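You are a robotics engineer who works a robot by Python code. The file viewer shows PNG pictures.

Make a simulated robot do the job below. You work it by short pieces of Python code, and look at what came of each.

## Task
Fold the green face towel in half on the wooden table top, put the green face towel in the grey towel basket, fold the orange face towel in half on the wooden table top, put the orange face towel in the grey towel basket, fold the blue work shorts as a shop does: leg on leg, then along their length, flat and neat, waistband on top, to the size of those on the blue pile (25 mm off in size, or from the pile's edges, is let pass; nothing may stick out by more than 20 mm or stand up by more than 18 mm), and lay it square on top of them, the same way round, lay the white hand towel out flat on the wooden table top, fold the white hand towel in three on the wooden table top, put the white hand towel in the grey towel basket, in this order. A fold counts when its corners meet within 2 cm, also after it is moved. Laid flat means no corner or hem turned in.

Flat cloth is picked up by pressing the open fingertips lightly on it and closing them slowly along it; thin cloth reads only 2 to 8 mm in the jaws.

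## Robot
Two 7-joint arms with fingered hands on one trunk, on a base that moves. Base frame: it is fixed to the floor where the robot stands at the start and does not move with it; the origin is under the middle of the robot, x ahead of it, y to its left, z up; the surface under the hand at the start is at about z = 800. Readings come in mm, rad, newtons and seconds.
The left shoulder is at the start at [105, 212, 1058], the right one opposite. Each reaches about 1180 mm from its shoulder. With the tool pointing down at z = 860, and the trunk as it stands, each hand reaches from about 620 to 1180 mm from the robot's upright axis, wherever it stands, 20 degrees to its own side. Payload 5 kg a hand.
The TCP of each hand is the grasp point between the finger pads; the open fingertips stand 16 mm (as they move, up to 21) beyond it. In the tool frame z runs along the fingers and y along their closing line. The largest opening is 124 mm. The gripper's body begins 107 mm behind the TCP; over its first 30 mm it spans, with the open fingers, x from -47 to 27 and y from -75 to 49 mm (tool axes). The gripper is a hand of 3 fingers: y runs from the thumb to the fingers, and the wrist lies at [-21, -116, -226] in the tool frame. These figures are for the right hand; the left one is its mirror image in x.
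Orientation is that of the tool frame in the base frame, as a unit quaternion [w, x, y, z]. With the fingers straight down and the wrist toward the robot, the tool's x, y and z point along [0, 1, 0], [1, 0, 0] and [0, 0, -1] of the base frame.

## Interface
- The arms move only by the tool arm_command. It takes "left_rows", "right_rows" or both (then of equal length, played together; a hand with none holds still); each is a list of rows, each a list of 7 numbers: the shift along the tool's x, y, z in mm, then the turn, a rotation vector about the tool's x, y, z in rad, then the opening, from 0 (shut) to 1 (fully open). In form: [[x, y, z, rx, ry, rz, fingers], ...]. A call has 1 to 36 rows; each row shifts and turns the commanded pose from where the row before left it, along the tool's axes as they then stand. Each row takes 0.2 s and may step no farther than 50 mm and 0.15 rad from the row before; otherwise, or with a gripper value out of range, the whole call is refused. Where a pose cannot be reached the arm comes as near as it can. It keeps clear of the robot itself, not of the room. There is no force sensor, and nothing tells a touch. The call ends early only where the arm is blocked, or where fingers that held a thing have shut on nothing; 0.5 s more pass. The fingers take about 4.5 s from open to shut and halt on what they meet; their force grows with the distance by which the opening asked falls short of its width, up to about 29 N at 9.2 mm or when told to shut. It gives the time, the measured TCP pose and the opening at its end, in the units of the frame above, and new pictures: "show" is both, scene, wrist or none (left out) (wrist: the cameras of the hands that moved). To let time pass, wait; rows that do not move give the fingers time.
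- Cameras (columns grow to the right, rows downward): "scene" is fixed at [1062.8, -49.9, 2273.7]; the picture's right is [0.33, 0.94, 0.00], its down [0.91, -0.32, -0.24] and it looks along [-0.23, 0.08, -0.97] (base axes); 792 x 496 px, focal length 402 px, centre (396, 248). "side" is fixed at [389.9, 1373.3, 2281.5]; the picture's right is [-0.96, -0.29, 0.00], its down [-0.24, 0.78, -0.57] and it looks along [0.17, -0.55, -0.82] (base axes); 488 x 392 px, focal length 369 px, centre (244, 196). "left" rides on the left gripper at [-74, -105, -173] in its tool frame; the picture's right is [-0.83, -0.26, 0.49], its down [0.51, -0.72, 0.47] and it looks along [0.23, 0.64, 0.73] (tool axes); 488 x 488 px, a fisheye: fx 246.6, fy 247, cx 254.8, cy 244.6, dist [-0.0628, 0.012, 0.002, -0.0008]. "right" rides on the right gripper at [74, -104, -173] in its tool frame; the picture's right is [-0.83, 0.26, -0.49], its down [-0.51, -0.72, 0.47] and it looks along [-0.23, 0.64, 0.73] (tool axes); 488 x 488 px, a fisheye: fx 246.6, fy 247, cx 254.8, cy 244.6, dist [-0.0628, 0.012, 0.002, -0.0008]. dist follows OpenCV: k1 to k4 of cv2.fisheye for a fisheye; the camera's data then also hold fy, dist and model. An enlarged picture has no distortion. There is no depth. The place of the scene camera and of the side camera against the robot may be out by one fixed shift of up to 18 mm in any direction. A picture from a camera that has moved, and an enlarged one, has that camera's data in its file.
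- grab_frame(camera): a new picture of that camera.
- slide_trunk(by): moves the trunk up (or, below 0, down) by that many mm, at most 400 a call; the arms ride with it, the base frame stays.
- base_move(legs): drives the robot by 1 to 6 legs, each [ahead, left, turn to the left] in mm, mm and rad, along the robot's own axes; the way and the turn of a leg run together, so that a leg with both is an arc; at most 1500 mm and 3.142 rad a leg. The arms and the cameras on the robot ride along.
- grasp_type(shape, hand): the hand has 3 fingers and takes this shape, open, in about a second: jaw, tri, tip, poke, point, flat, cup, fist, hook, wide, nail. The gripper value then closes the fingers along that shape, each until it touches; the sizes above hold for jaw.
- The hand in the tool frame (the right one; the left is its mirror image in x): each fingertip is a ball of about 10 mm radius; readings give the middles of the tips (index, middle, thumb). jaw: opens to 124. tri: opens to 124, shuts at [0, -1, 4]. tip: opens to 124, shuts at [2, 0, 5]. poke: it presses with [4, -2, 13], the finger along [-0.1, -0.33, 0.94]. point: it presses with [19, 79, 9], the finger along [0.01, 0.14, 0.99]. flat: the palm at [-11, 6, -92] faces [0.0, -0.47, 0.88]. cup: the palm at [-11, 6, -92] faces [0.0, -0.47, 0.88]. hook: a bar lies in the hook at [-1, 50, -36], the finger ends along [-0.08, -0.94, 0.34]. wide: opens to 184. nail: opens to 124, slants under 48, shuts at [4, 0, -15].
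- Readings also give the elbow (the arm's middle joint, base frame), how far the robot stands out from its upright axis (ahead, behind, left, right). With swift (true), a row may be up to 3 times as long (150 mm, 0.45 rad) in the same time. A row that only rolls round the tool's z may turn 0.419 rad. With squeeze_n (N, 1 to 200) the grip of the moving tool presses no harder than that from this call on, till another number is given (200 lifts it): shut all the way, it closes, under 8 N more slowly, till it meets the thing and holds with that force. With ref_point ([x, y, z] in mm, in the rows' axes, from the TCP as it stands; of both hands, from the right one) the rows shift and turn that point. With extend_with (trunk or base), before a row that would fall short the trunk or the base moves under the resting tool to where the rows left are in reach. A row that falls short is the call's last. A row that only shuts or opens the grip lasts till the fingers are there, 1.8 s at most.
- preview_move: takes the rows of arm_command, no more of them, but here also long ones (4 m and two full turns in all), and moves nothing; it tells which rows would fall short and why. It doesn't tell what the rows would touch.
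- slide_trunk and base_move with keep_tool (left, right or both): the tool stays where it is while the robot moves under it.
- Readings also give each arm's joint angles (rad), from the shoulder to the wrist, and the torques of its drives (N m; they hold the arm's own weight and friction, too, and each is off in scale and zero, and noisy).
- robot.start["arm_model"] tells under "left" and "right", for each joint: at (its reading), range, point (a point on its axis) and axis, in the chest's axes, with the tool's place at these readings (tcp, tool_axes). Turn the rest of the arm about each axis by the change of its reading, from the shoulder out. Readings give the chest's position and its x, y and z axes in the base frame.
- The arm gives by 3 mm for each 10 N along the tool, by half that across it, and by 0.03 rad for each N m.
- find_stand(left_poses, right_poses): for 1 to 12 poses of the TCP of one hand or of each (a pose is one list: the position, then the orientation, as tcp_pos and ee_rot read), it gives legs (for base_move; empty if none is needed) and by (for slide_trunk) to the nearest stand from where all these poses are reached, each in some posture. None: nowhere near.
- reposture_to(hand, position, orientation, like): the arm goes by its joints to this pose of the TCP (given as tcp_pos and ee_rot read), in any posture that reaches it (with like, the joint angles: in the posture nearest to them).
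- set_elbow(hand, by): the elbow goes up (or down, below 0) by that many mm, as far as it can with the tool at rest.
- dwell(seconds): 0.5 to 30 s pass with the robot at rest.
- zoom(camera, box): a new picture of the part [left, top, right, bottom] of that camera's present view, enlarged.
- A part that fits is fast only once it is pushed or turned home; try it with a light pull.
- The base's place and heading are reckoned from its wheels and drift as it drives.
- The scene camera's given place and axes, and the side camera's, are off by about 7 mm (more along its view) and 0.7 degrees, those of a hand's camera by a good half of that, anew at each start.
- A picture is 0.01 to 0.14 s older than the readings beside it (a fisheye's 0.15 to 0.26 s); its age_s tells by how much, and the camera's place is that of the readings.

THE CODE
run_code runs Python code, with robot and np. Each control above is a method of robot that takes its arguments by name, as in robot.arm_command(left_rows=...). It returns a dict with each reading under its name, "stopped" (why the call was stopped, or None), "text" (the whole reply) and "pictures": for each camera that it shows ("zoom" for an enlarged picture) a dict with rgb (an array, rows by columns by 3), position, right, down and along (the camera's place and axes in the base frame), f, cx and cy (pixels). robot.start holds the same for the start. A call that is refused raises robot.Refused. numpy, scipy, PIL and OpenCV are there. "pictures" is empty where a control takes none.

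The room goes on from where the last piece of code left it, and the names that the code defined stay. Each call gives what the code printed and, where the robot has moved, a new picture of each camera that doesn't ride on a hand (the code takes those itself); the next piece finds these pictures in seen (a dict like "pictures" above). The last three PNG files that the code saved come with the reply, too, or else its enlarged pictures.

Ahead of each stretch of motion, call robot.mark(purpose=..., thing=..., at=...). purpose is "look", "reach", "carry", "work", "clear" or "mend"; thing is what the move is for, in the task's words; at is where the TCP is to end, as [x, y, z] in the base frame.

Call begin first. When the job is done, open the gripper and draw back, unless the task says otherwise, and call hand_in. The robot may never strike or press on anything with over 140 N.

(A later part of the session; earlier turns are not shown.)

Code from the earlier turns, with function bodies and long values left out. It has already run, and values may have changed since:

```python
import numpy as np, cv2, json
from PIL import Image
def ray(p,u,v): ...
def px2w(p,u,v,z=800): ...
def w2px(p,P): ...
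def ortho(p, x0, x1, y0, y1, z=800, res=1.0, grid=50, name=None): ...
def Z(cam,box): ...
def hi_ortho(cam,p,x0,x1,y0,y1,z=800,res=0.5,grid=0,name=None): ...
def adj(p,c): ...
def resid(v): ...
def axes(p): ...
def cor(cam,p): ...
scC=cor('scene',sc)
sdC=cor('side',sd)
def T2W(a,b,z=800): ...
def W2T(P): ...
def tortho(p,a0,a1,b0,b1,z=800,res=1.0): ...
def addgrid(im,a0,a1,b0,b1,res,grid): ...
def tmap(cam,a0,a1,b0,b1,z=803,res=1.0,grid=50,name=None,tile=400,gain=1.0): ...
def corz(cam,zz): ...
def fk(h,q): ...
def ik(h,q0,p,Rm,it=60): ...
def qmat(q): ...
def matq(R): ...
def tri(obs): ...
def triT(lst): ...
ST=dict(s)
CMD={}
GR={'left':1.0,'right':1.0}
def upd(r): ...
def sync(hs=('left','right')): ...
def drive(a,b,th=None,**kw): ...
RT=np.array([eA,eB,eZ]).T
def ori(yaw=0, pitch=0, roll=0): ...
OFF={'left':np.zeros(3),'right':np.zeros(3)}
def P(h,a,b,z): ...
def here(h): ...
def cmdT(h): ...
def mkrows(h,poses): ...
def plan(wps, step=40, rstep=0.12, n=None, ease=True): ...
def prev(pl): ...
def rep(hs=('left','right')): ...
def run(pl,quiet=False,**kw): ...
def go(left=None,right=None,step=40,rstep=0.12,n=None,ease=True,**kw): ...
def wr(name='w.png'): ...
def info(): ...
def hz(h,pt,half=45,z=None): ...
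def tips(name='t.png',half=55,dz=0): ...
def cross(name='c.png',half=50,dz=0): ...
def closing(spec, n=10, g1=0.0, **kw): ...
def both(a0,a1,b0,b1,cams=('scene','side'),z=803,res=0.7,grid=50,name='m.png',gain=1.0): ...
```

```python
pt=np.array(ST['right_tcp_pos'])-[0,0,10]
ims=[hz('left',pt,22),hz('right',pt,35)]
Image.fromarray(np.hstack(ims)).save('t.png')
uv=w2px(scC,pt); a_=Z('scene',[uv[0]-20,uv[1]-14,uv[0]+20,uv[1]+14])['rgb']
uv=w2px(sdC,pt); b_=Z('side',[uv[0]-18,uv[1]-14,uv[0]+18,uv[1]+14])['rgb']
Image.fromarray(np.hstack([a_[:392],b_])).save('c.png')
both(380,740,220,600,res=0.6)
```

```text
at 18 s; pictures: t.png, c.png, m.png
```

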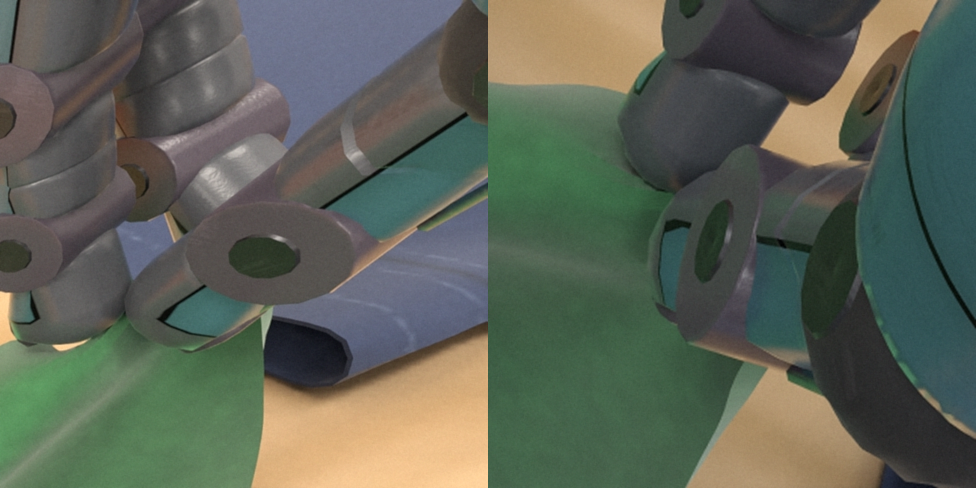

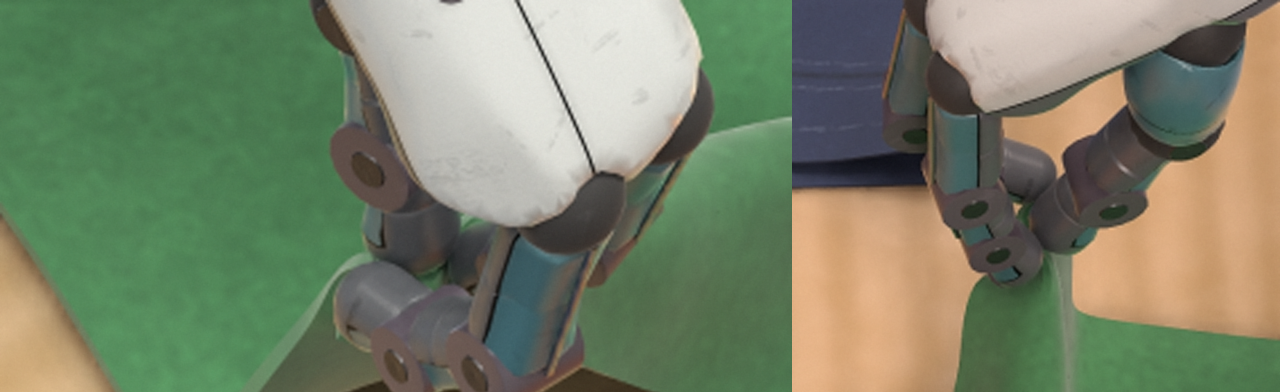

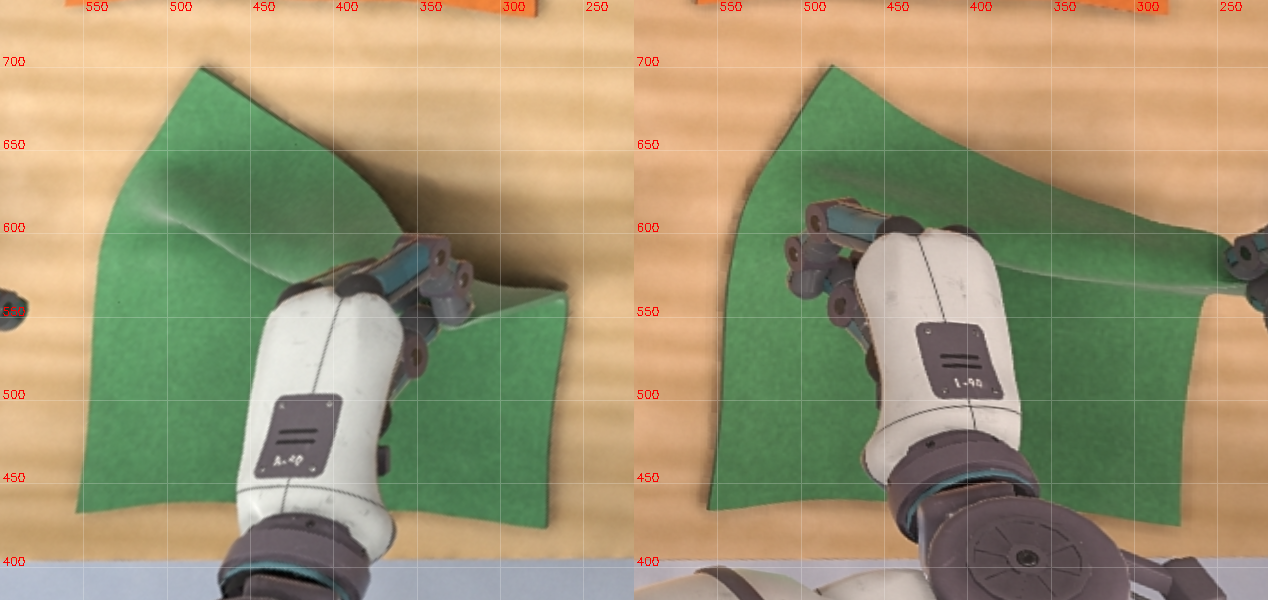

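```python
robot.mark(purpose='mend',thing='green face towel',at=T2W(655,525,860).tolist())
go(left=[(625,530,905,ori(0,1.5),0.3),(650,527,865,ori(0,1.5),0.45)],right=[(640,292,885),(674,292,822)],n=11,squeeze_n=12); info()
both(380,740,220,600,('scene','left'),res=0.6); cross(half=60,dz=20)
```

```text
t 20.7
left at [649.64 526.95 865.9 ] cmd [650. 527. 865.] w 51.9 q [-0.78  2.37  1.46  1.85  1.04 -1.24  1.21]
right at [673.34 292.59 822.9 ] cmd [674. 292. 822.] w 0.0 q [ 2.23  0.71 -1.58  1.75  0.99 -1.24  1.13]
left dz 0.9 at [649.64 526.95 865.9 ] w 51.9 tips [[-8.4, 36.0, 5.2], [15.9, 35.9, 5.6], [0.1, -37.6, 2.8]] tau [38.44, 1.9, 18.6, -4.43, -0.98, 1.08]
right dz 0.9 at [673.34 292.59 822.9 ] w 0.0 tips [[7.9, 10.0, 6.0], [-15.6, 3.7, 3.8], [1.9, -6.4, 2.0]] tau [41.95, -1.29, 17.4, -0.53, -1.1, 0.61]
at 21 s; pictures: scene, side, m.png, c.png
```

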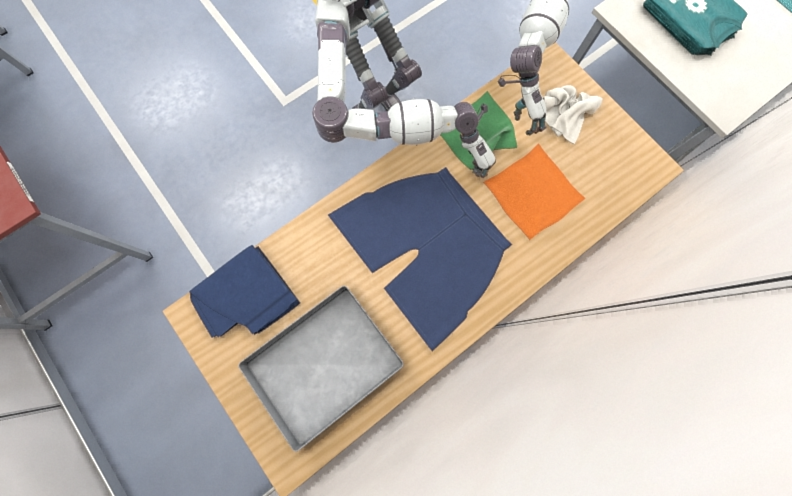

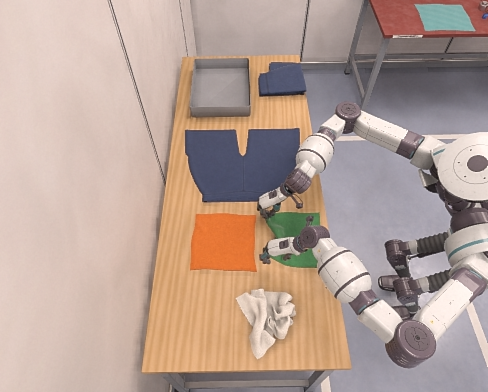

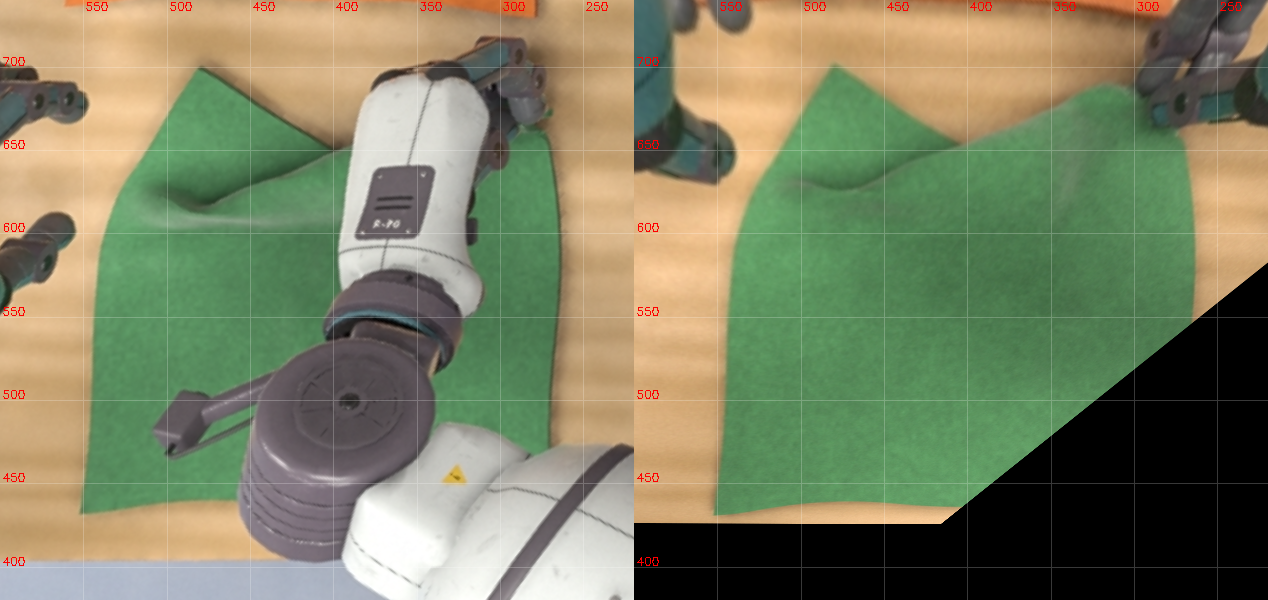

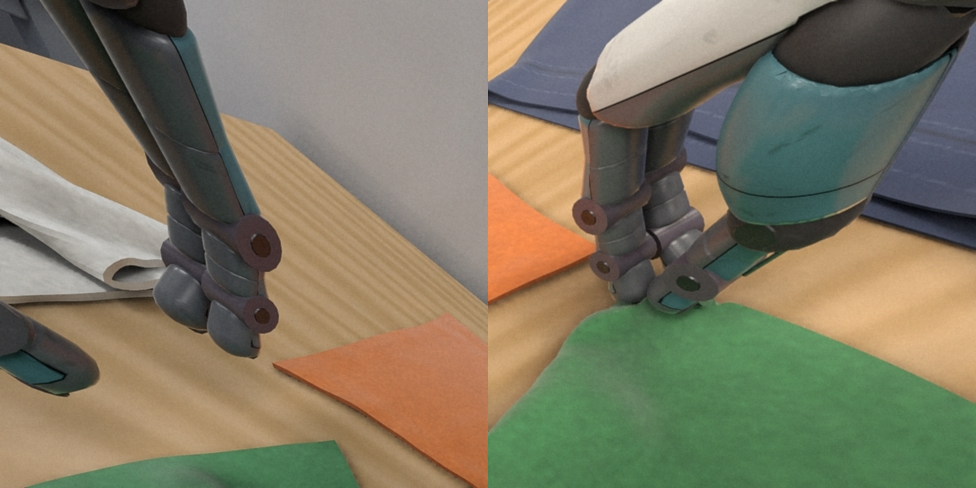

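```python
C=np.array([700,481.]); ea=np.array([.85,-.53]); eb=np.array([.53,.85]); t=C-41*ea-23*eb; print(t)
robot.mark(purpose='mend',thing='green face towel',at=T2W(t[0],t[1],814).tolist())
pl=plan({'left':[(t[0],t[1]+3,838,ori(-32,2),0.35),(t[0],t[1],813.5,ori(-32,2),0.35)]},step=15); prev(pl)
run(pl); info(); cross(half=45,dz=10); tips()
```

```text
[652.96 483.18]
9 rows: every row is in reach
left fingertips at the last pose, as now bent (base frame): [[512.0, 639.0, 811.0], [519.0, 663.0, 811.0], [443.0, 666.0, 810.0]]
t 22.9
left at [652.99 483.68 815.7 ] cmd [652.96 483.18 813.5 ] w 44.7 q [-0.87  2.37  1.46  1.77  1.22 -0.9   0.6 ]
left dz 2.2 at [652.99 483.68 815.7 ] w 44.7 tips [[-8.6, 31.0, 5.2], [15.7, 31.6, 4.7], [0.3, -32.6, 2.0]] tau [38.2, 1.72, 17.75, -2.13, -0.22, 1.53]
right dz 1.3 at [673.03 292.58 823.3 ] w 0.0 tips [[7.9, 10.0, 6.0], [-15.6, 3.7, 3.8], [1.9, -6.4, 2.0]] tau [41.42, -0.8, 18.29, -0.62, -1.34, 0.81]
at 23 s; pictures: scene, side, c.png, t.png
```

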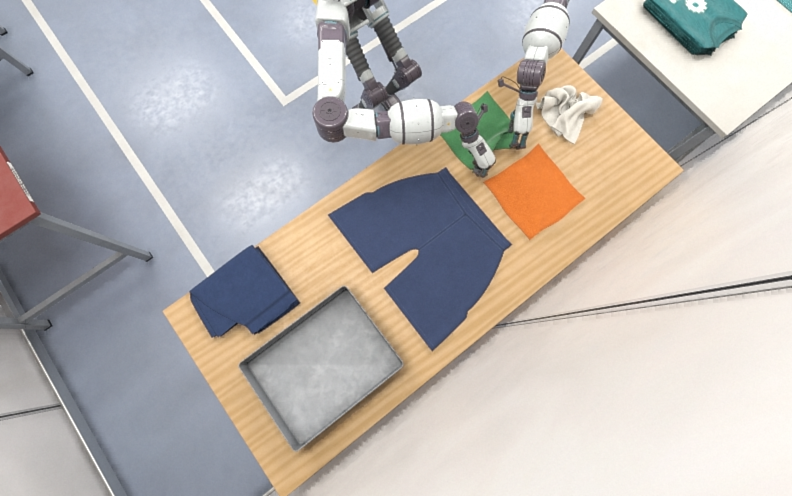

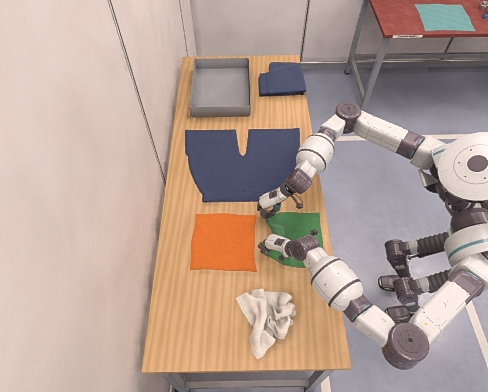

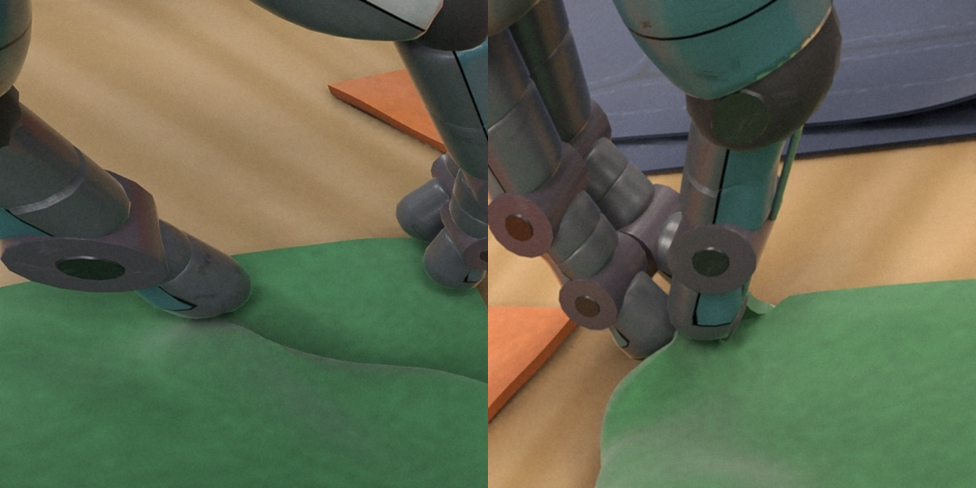

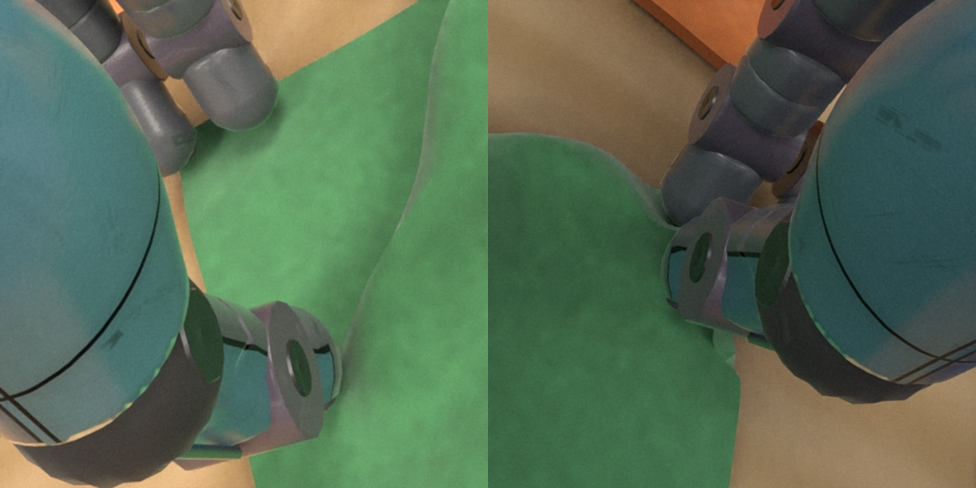

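```python
go(left=[(t[0],t[1],811.5,ori(-32,1.5))],n=1,quiet=True,squeeze_n=10); info()
pl={'left':[(CMD['left'][0],CMD['left'][1],g) for g in (0.31,0.27,0.23,0.19,0.15)]}
run(pl); info(); cross(half=45,dz=10); tips()
```

```text
left dz 4.0 at [653.12 483.75 815.5 ] w 43.0 tips [[-8.6, 31.0, 5.2], [15.7, 31.6, 4.7], [0.3, -32.7, 4.7]] tau [36.7, 0.39, 15.62, -2.62, -0.04, 1.16]
right dz 1.2 at [673.   292.49 823.2 ] w 0.0 tips [[7.9, 10.0, 6.0], [-15.6, 3.7, 3.8], [1.9, -6.4, 2.0]] tau [41.82, -0.95, 18.92, -0.79, -0.98, 0.58]
t 25.5
left at [652.93 483.81 813.5 ] cmd [652.96 483.18 811.5 ] w 22.3 q [-0.87  2.37  1.46  1.77  1.23 -0.9   0.59]
left dz 2.0 at [652.93 483.81 813.5 ] w 22.3 tips [[-8.2, 17.1, 3.1], [15.2, 20.1, 3.2], [-0.8, -12.4, 0.1]] tau [37.25, 1.08, 17.29, -2.68, -0.39, 1.64]
right dz 1.2 at [673.09 292.46 823.2 ] w 0.0 tips [[7.9, 10.0, 6.0], [-15.6, 3.7, 3.8], [1.9, -6.4, 2.0]] tau [40.71, 0.07, 20.28, 0.9, -0.94, 0.69]
at 26 s; pictures: scene, side, c.png, t.png
```

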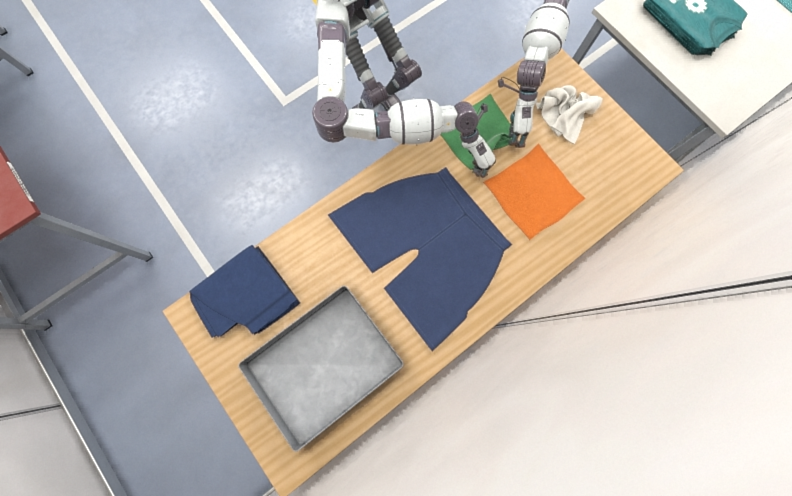

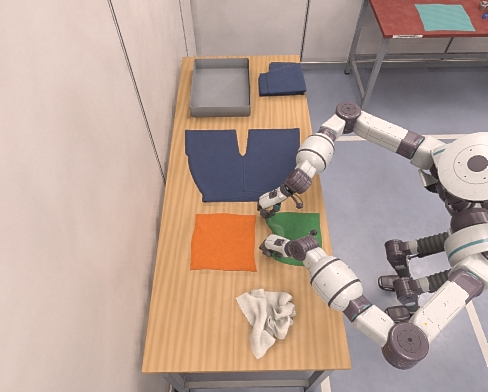

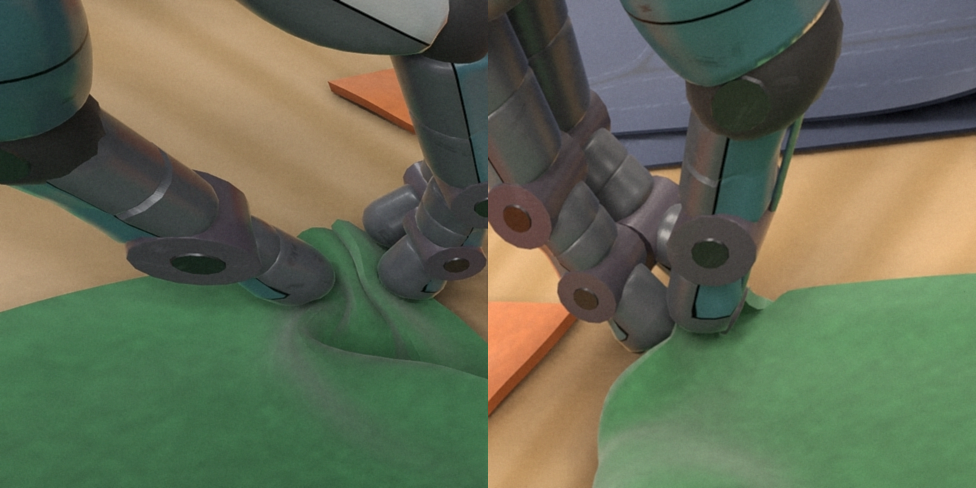

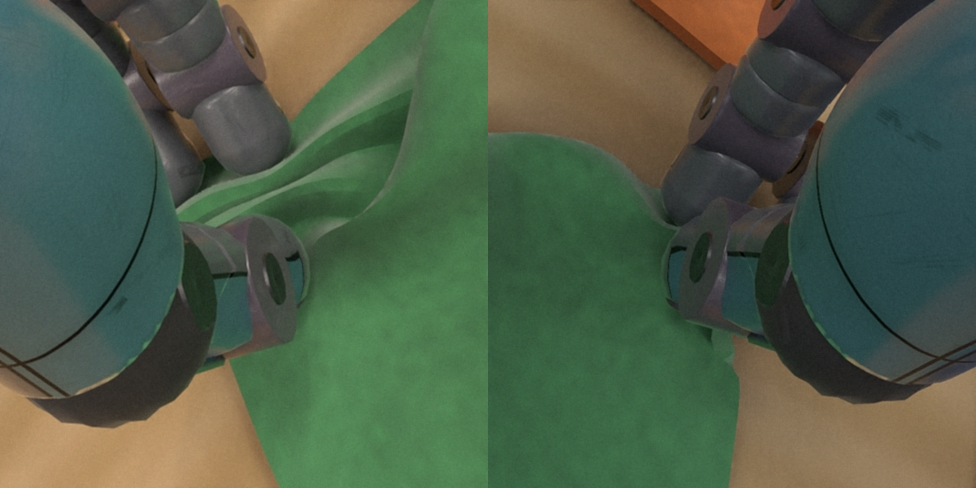

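```python
closing({'left':(t[0],t[1],810)},n=4); info(); cross(half=45,dz=10); tips()
```

```text
t 27.2
left at [652.58 483.7  813.5 ] cmd [652.96 483.18 810.  ] w 12.6 q [-0.87  2.37  1.46  1.77  1.23 -0.9   0.59]
left dz 3.5 at [652.58 483.7  813.5 ] w 12.6 tips [[-9.0, 14.0, 4.6], [14.6, 14.7, 4.0], [-0.9, -8.9, 2.1]] tau [36.29, 1.13, 16.57, -2.9, -0.06, 0.99]
right dz 1.3 at [672.9  292.52 823.3 ] w 0.0 tips [[7.9, 10.0, 6.0], [-15.6, 3.7, 3.8], [1.9, -6.4, 2.0]] tau [43.49, -0.88, 18.47, -0.3, -1.09, 0.66]
at 27 s; pictures: scene, side, c.png, t.png
```

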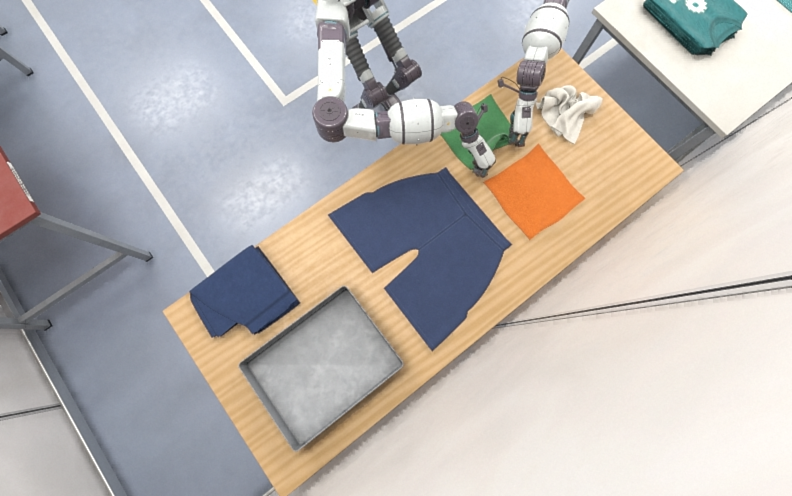

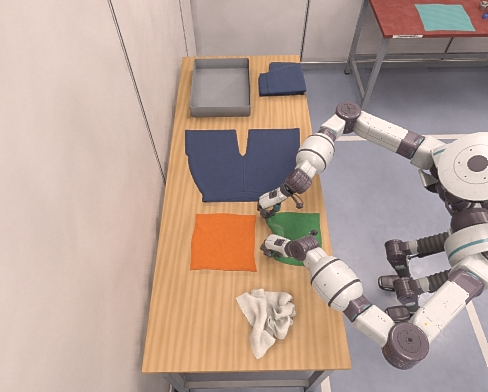

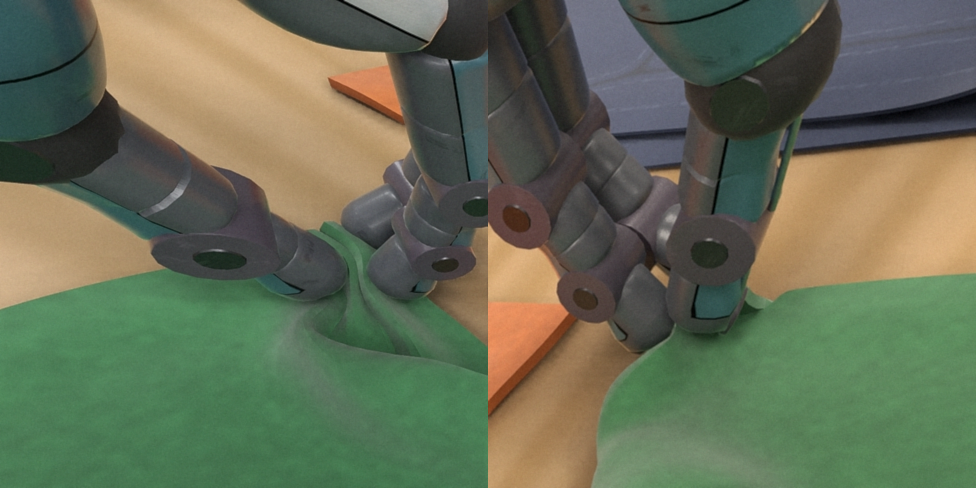

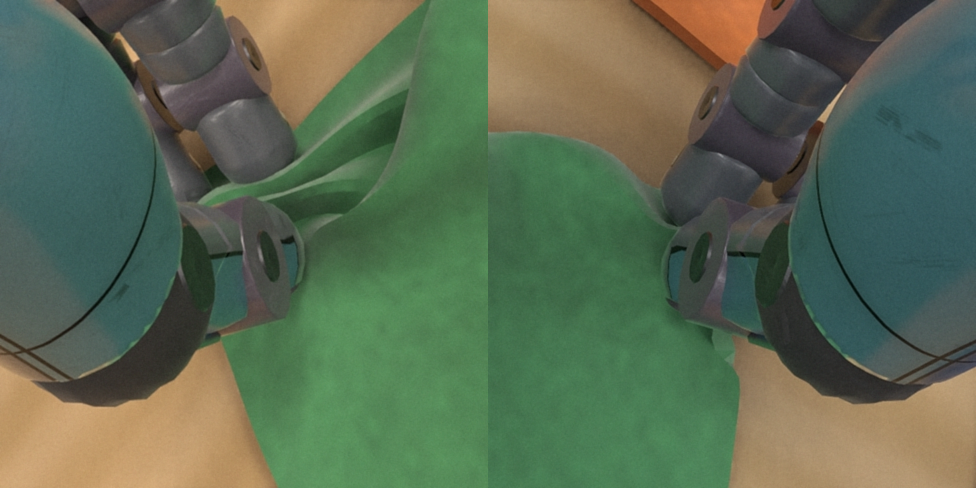

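```python
robot.mark(purpose='work',thing='green face towel',at=T2W(700,527,1058).tolist())
pl=plan({'left':[(655,492,845,ori(-24,1)),(668,520,930,ori(-5,0)),(700,526,1058,ori())],'right':[(675,293,850),(680,294,945),(700,294,1080)]},step=25); prev(pl)
run(pl); info(); wr(); cross(half=110,dz=90)
```

```text
14 rows: every row is in reach
left fingertips at the last pose, as now bent (base frame): [[528.0, 707.0, 1055.0], [521.0, 730.0, 1055.0], [503.0, 708.0, 1057.0]]
right fingertips at the last pose, as now bent (base frame): [[590.0, 496.0, 1080.0], [591.0, 472.0, 1083.0], [576.0, 485.0, 1084.0]]
t 30.7
left at [ 699.92  526.22 1058.6 ] cmd [ 700.  526. 1058.] w 9.7 q [-0.57  2.48  1.55  1.57  1.33 -1.37  0.95]
right at [ 699.   293.9 1080.8] cmd [ 700.  294. 1080.] w 0.0 q [ 2.51  0.61 -1.44  1.52  1.28 -1.46  0.9 ]
left dz 0.6 at [ 699.92  526.22 1058.6 ] w 9.7 tips [[-8.0, 13.2, 4.4], [15.3, 12.3, 4.2], [1.3, -8.9, 1.8]] tau [41.16, 3.71, 17.72, -6.47, -0.95, 1.53]
right dz 0.8 at [ 699.   293.9 1080.8] w 0.0 tips [[7.9, 10.0, 6.0], [-15.6, 3.7, 3.8], [1.9, -6.4, 2.0]] tau [42.95, -2.02, 17.4, -3.75, -1.15, 1.12]
at 31 s; pictures: scene, side, w.png, c.png
```

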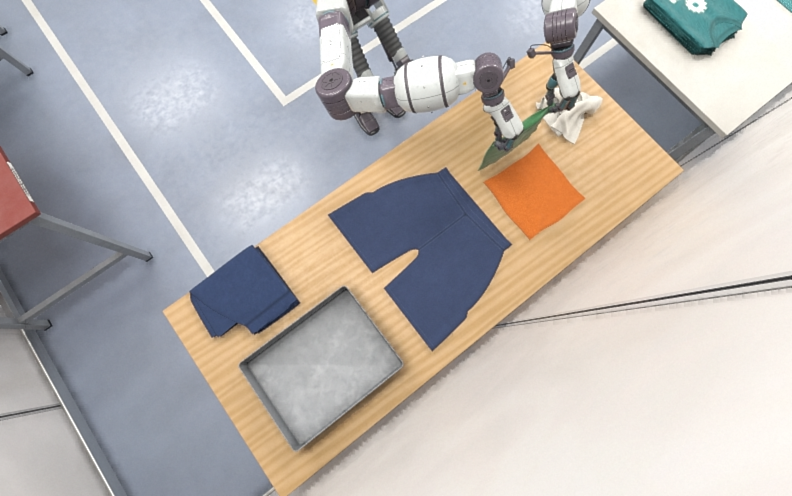

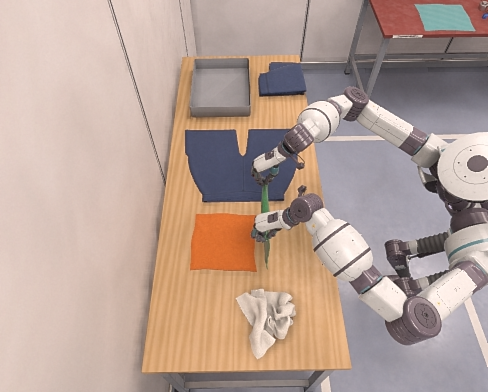

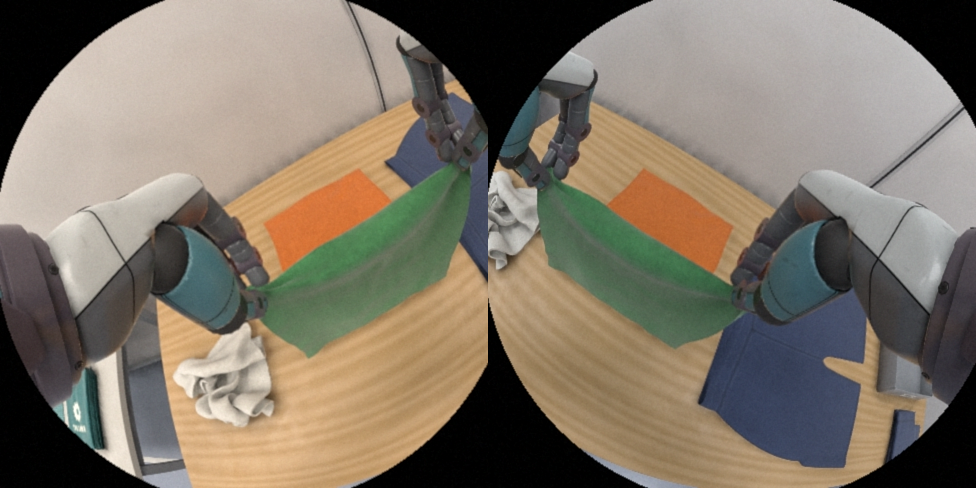

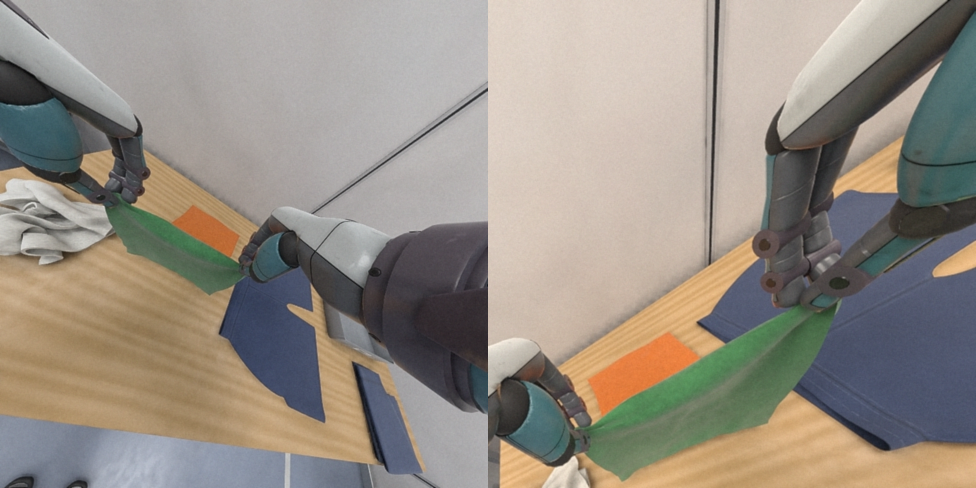

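```python
def hcams():
    o={}
    for h in('left','right'):
        p=cor(h,robot.grab_frame(camera=h)['pictures'][h]); p['position']=p['position']+RT@(OFF[h]*[1,1,0.5]); o[h]=p
    return o
H=hcams()
print(W2T(tri([(H['left'],308,358),(H['right'],60,264)])),W2T(tri([(H['left'],447,276),(H['right'],187,348)])))
z1=Z('scene',[465,85,580,180]); z2=Z('side',[240,165,300,285])
Image.fromarray(np.hstack([z1['rgb'][:,:],np.vstack([z2['rgb'],np.zeros((104,488,3),np.uint8)])])).save('z1.png')
```

```text
[679.71 567.47 813.17] [672.51 283.05 828.86]
at 34 s; pictures: z1.png
```

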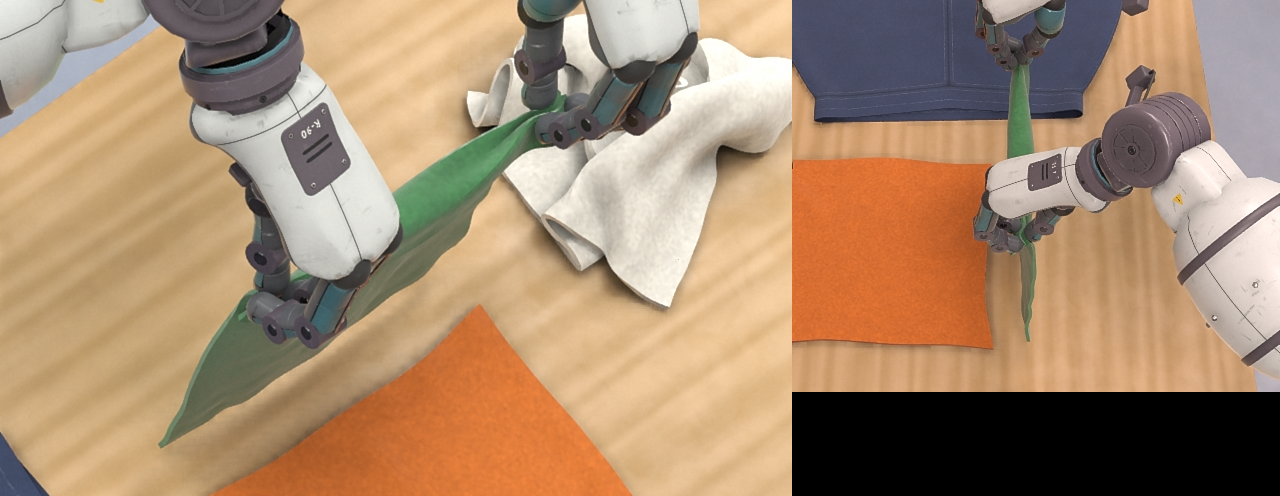

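```python
robot.mark(purpose='work',thing='green face towel',at=T2W(535,526,915).tolist())
W=[(690,1056),(665,1040),(635,1014),(532,915)]
pl=plan({'left':[(a,526,z) for a,z in W],'right':[(a,293,z+6) for a,z in W]},step=18); prev(pl)
run(pl); info(); wr(); both(450,760,220,600,res=0.6)
```

```text
16 rows: every row is in reach
left fingertips at the last pose, as now bent (base frame): [[366.0, 658.0, 912.0], [359.0, 680.0, 912.0], [342.0, 660.0, 914.0]]
right fingertips at the last pose, as now bent (base frame): [[430.0, 445.0, 921.0], [430.0, 421.0, 923.0], [416.0, 434.0, 924.0]]
t 37.8
left at [531.4  526.39 915.5 ] cmd [532. 526. 915.] w 9.7 q [-0.67  2.26  1.48  2.15  1.13 -1.39  1.32]
right at [531.32 293.06 921.1 ] cmd [532. 293. 921.] w 0.0 q [ 2.38  0.84 -1.52  2.13  1.12 -1.46  1.28]
left dz 0.5 at [531.4  526.39 915.5 ] w 9.7 tips [[-8.0, 13.2, 4.4], [15.3, 12.3, 4.2], [1.3, -8.9, 1.8]] tau [33.21, 2.97, 17.2, -5.62, -1.2, 0.86]
right dz 0.1 at [531.32 293.06 921.1 ] w 0.0 tips [[7.9, 10.0, 6.0], [-15.6, 3.7, 3.8], [1.9, -6.4, 2.0]] tau [34.67, -3.34, 16.79, -3.38, -1.25, 0.47]
at 38 s; pictures: scene, side, w.png, m.png
```

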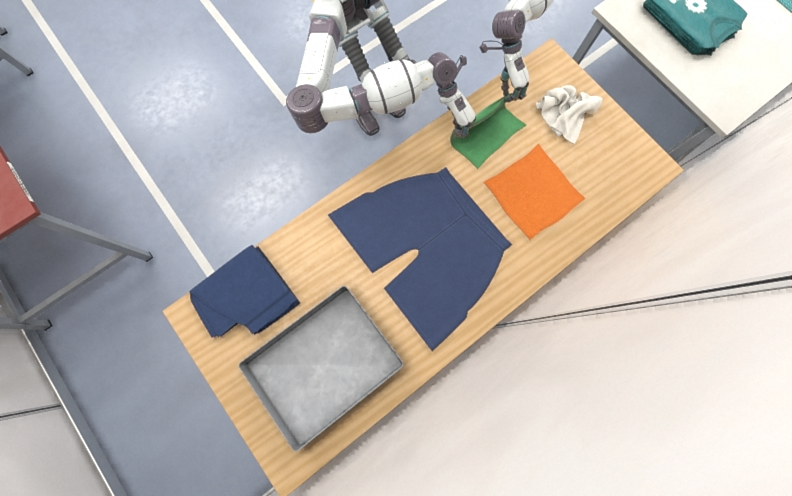

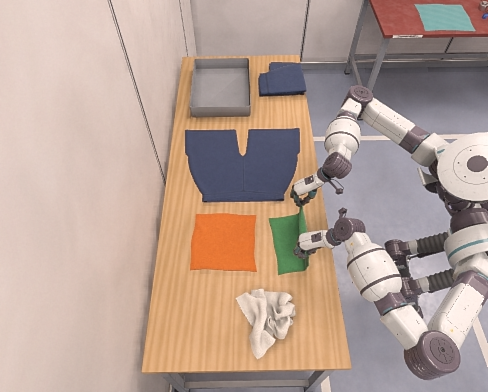

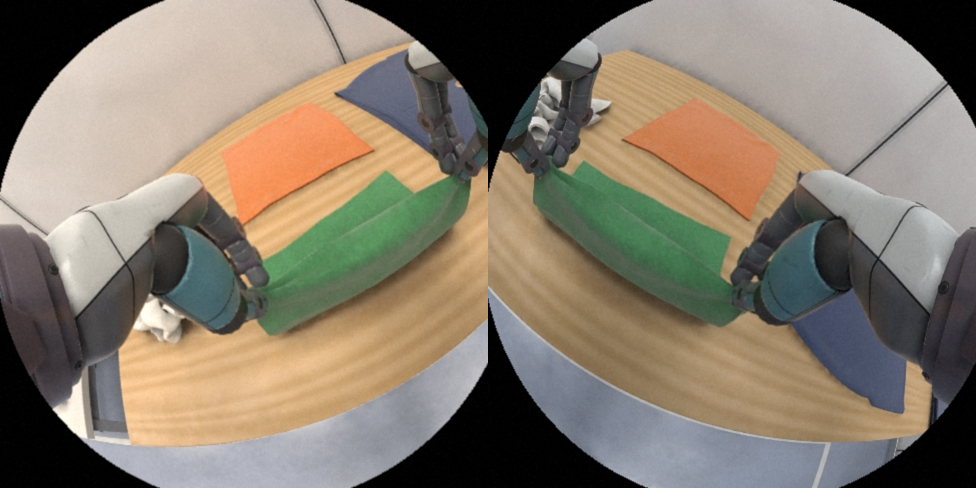

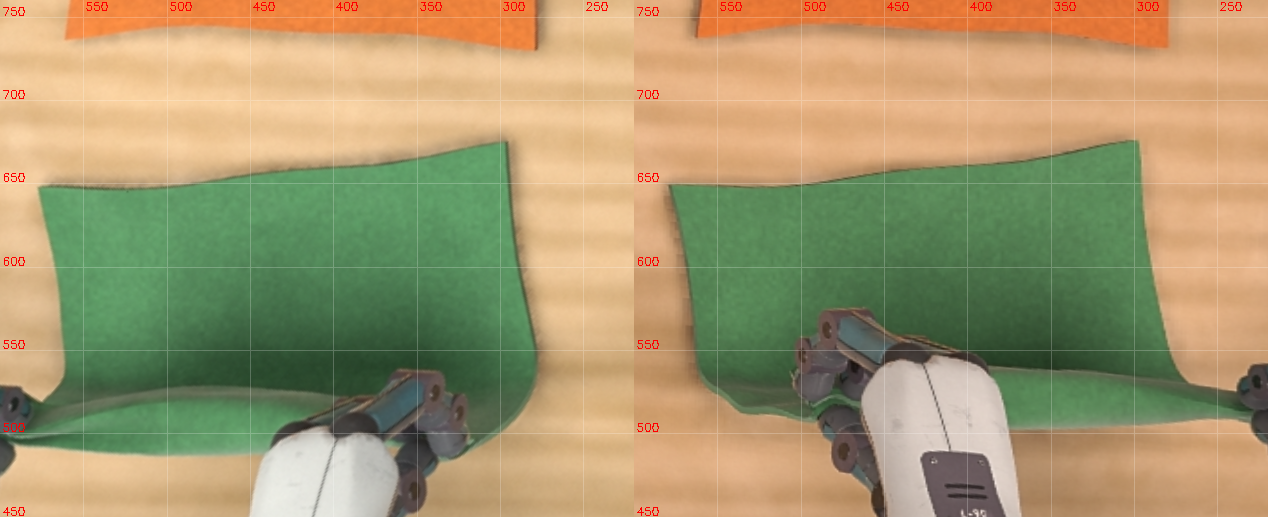

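```python
robot.mark(purpose='work',thing='green face towel',at=T2W(606,550,822).tolist())
Y=ori(5.5,1)
pl=plan({'left':[(570,542,893,Y),(598,548,858,Y),(608,550,834,Y),(606,550,821,Y)],'right':[(585,307,903,Y),(622,312,863,Y),(636,314,835,Y),(633,314,821,Y)]},step=16)
run(pl); info(); cross(half=50,dz=10); tips(); both(450,760,220,620,res=0.6)
```

```text
t 41.1
left at [605.84 550.06 822.  ] cmd [606. 550. 821.] w 9.7 q [-0.79  2.3   1.4   1.99  0.95 -1.28  1.38]
right at [633.36 314.51 823.6 ] cmd [633. 314. 821.] w 0.0 q [ 2.23  0.74 -1.59  1.87  0.98 -1.23  1.14]
left dz 1.0 at [605.84 550.06 822.  ] w 9.7 tips [[-9.4, 13.0, 3.8], [15.3, 11.4, 4.8], [1.3, -8.9, 1.8]] tau [36.4, 1.16, 17.85, -3.69, -0.96, 0.19]
right dz 2.6 at [633.36 314.51 823.6 ] w 0.0 tips [[8.9, 9.4, 5.8], [-14.8, 5.1, 3.7], [2.0, -7.1, 2.0]] tau [37.7, -0.17, 16.34, 0.09, -0.68, 0.2]
at 41 s; pictures: scene, side, c.png, t.png, m.png
```

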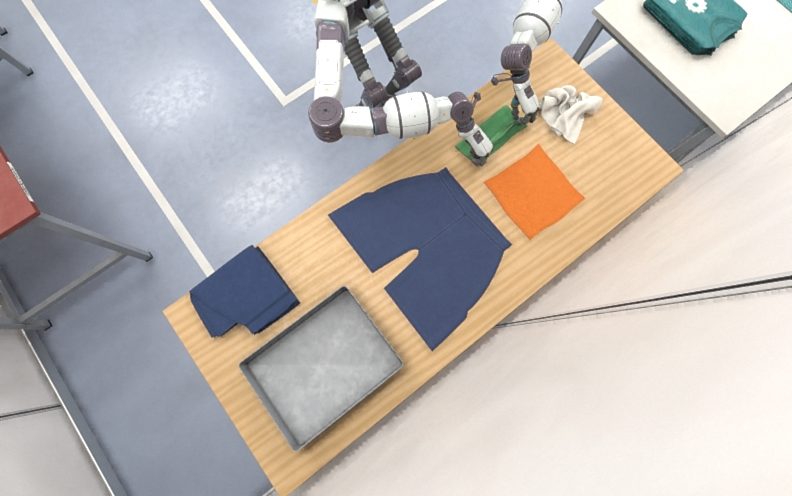

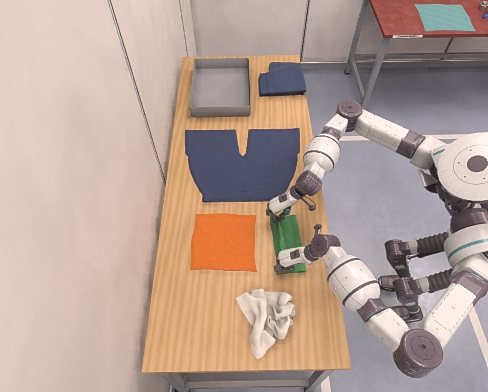

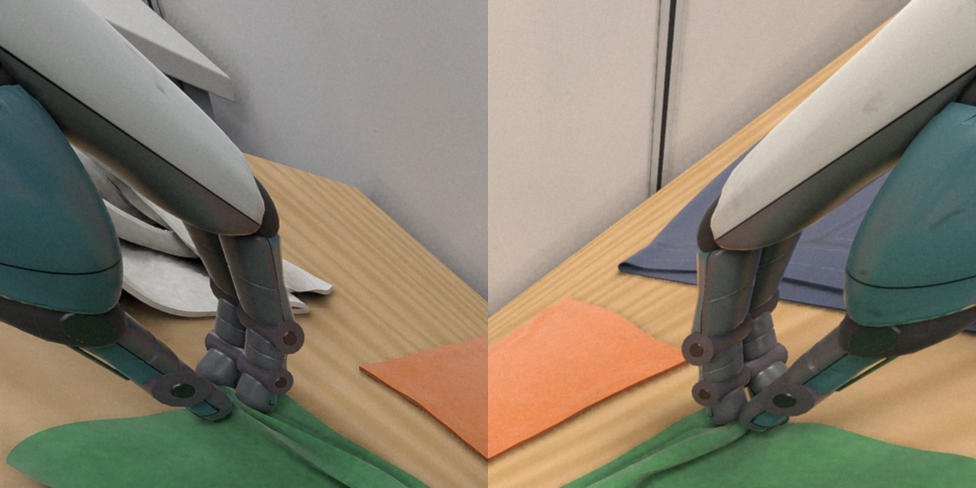

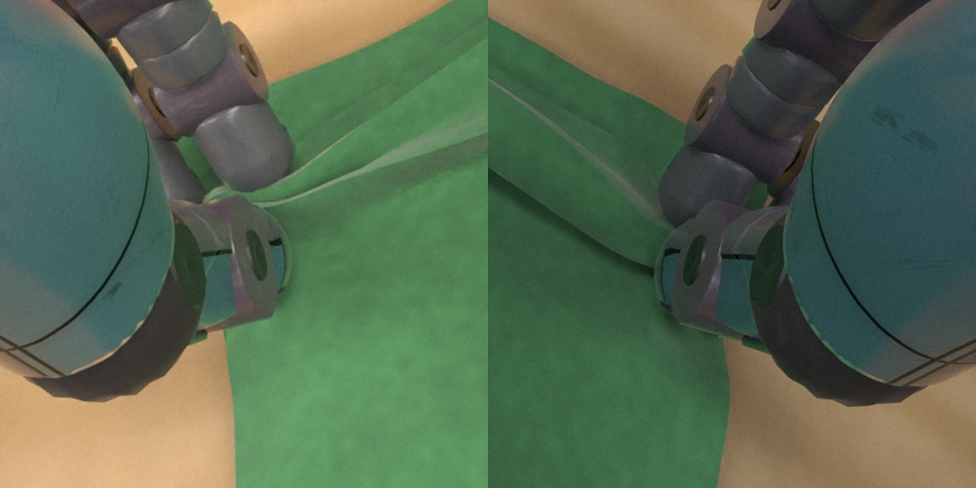

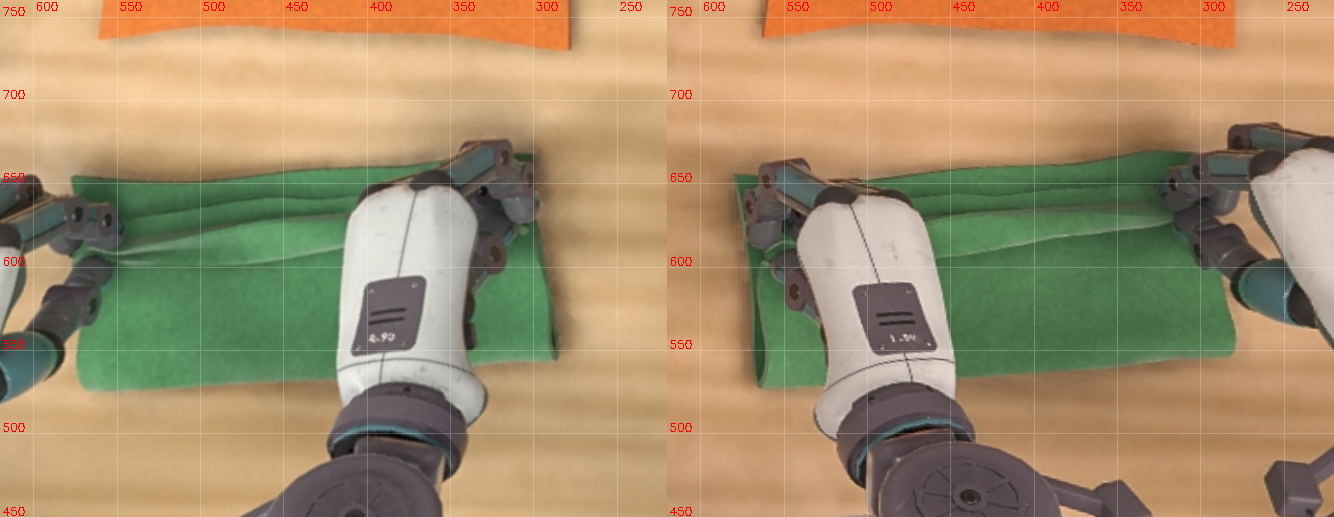

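```python
robot.mark(purpose='clear',thing='green face towel',at=T2W(590,552,880).tolist())
closing({'left':(624,552,820),'right':(650,315.5,821)},n=7,g1=0.27,quiet=True); info(); cross(half=50,dz=10)
go(left=[(624,552,840),(585,552,875)],right=[(650,315,840),(605,314,875)],step=25)
both(450,760,220,620,res=0.6); wr()
```

```text
left dz 1.7 at [623.89 552.49 821.7 ] w 35.6 tips [[-9.1, 25.6, 4.7], [15.4, 26.5, 5.5], [-0.4, -29.7, 3.1]] tau [37.08, 0.9, 18.28, -3.53, -0.97, 0.8]
right dz 0.9 at [648.71 315.69 821.9 ] w 39.6 tips [[8.7, 26.7, 5.1], [-15.8, 26.1, 3.9], [-0.7, -33.9, 2.7]] tau [39.22, -0.34, 17.57, 0.58, -1.11, 0.74]
t 45.2
left at [584.76 552.98 876.7 ] cmd [585. 552. 875.] w 32.3 q [-0.73  2.27  1.44  2.04  1.03 -1.35  1.36]
right at [604.74 314.13 876.1 ] cmd [605. 314. 875.] w 36.0 q [ 2.3   0.76 -1.56  1.95  1.05 -1.3   1.15]
at 45 s; pictures: scene, side, c.png, m.png, w.png
```

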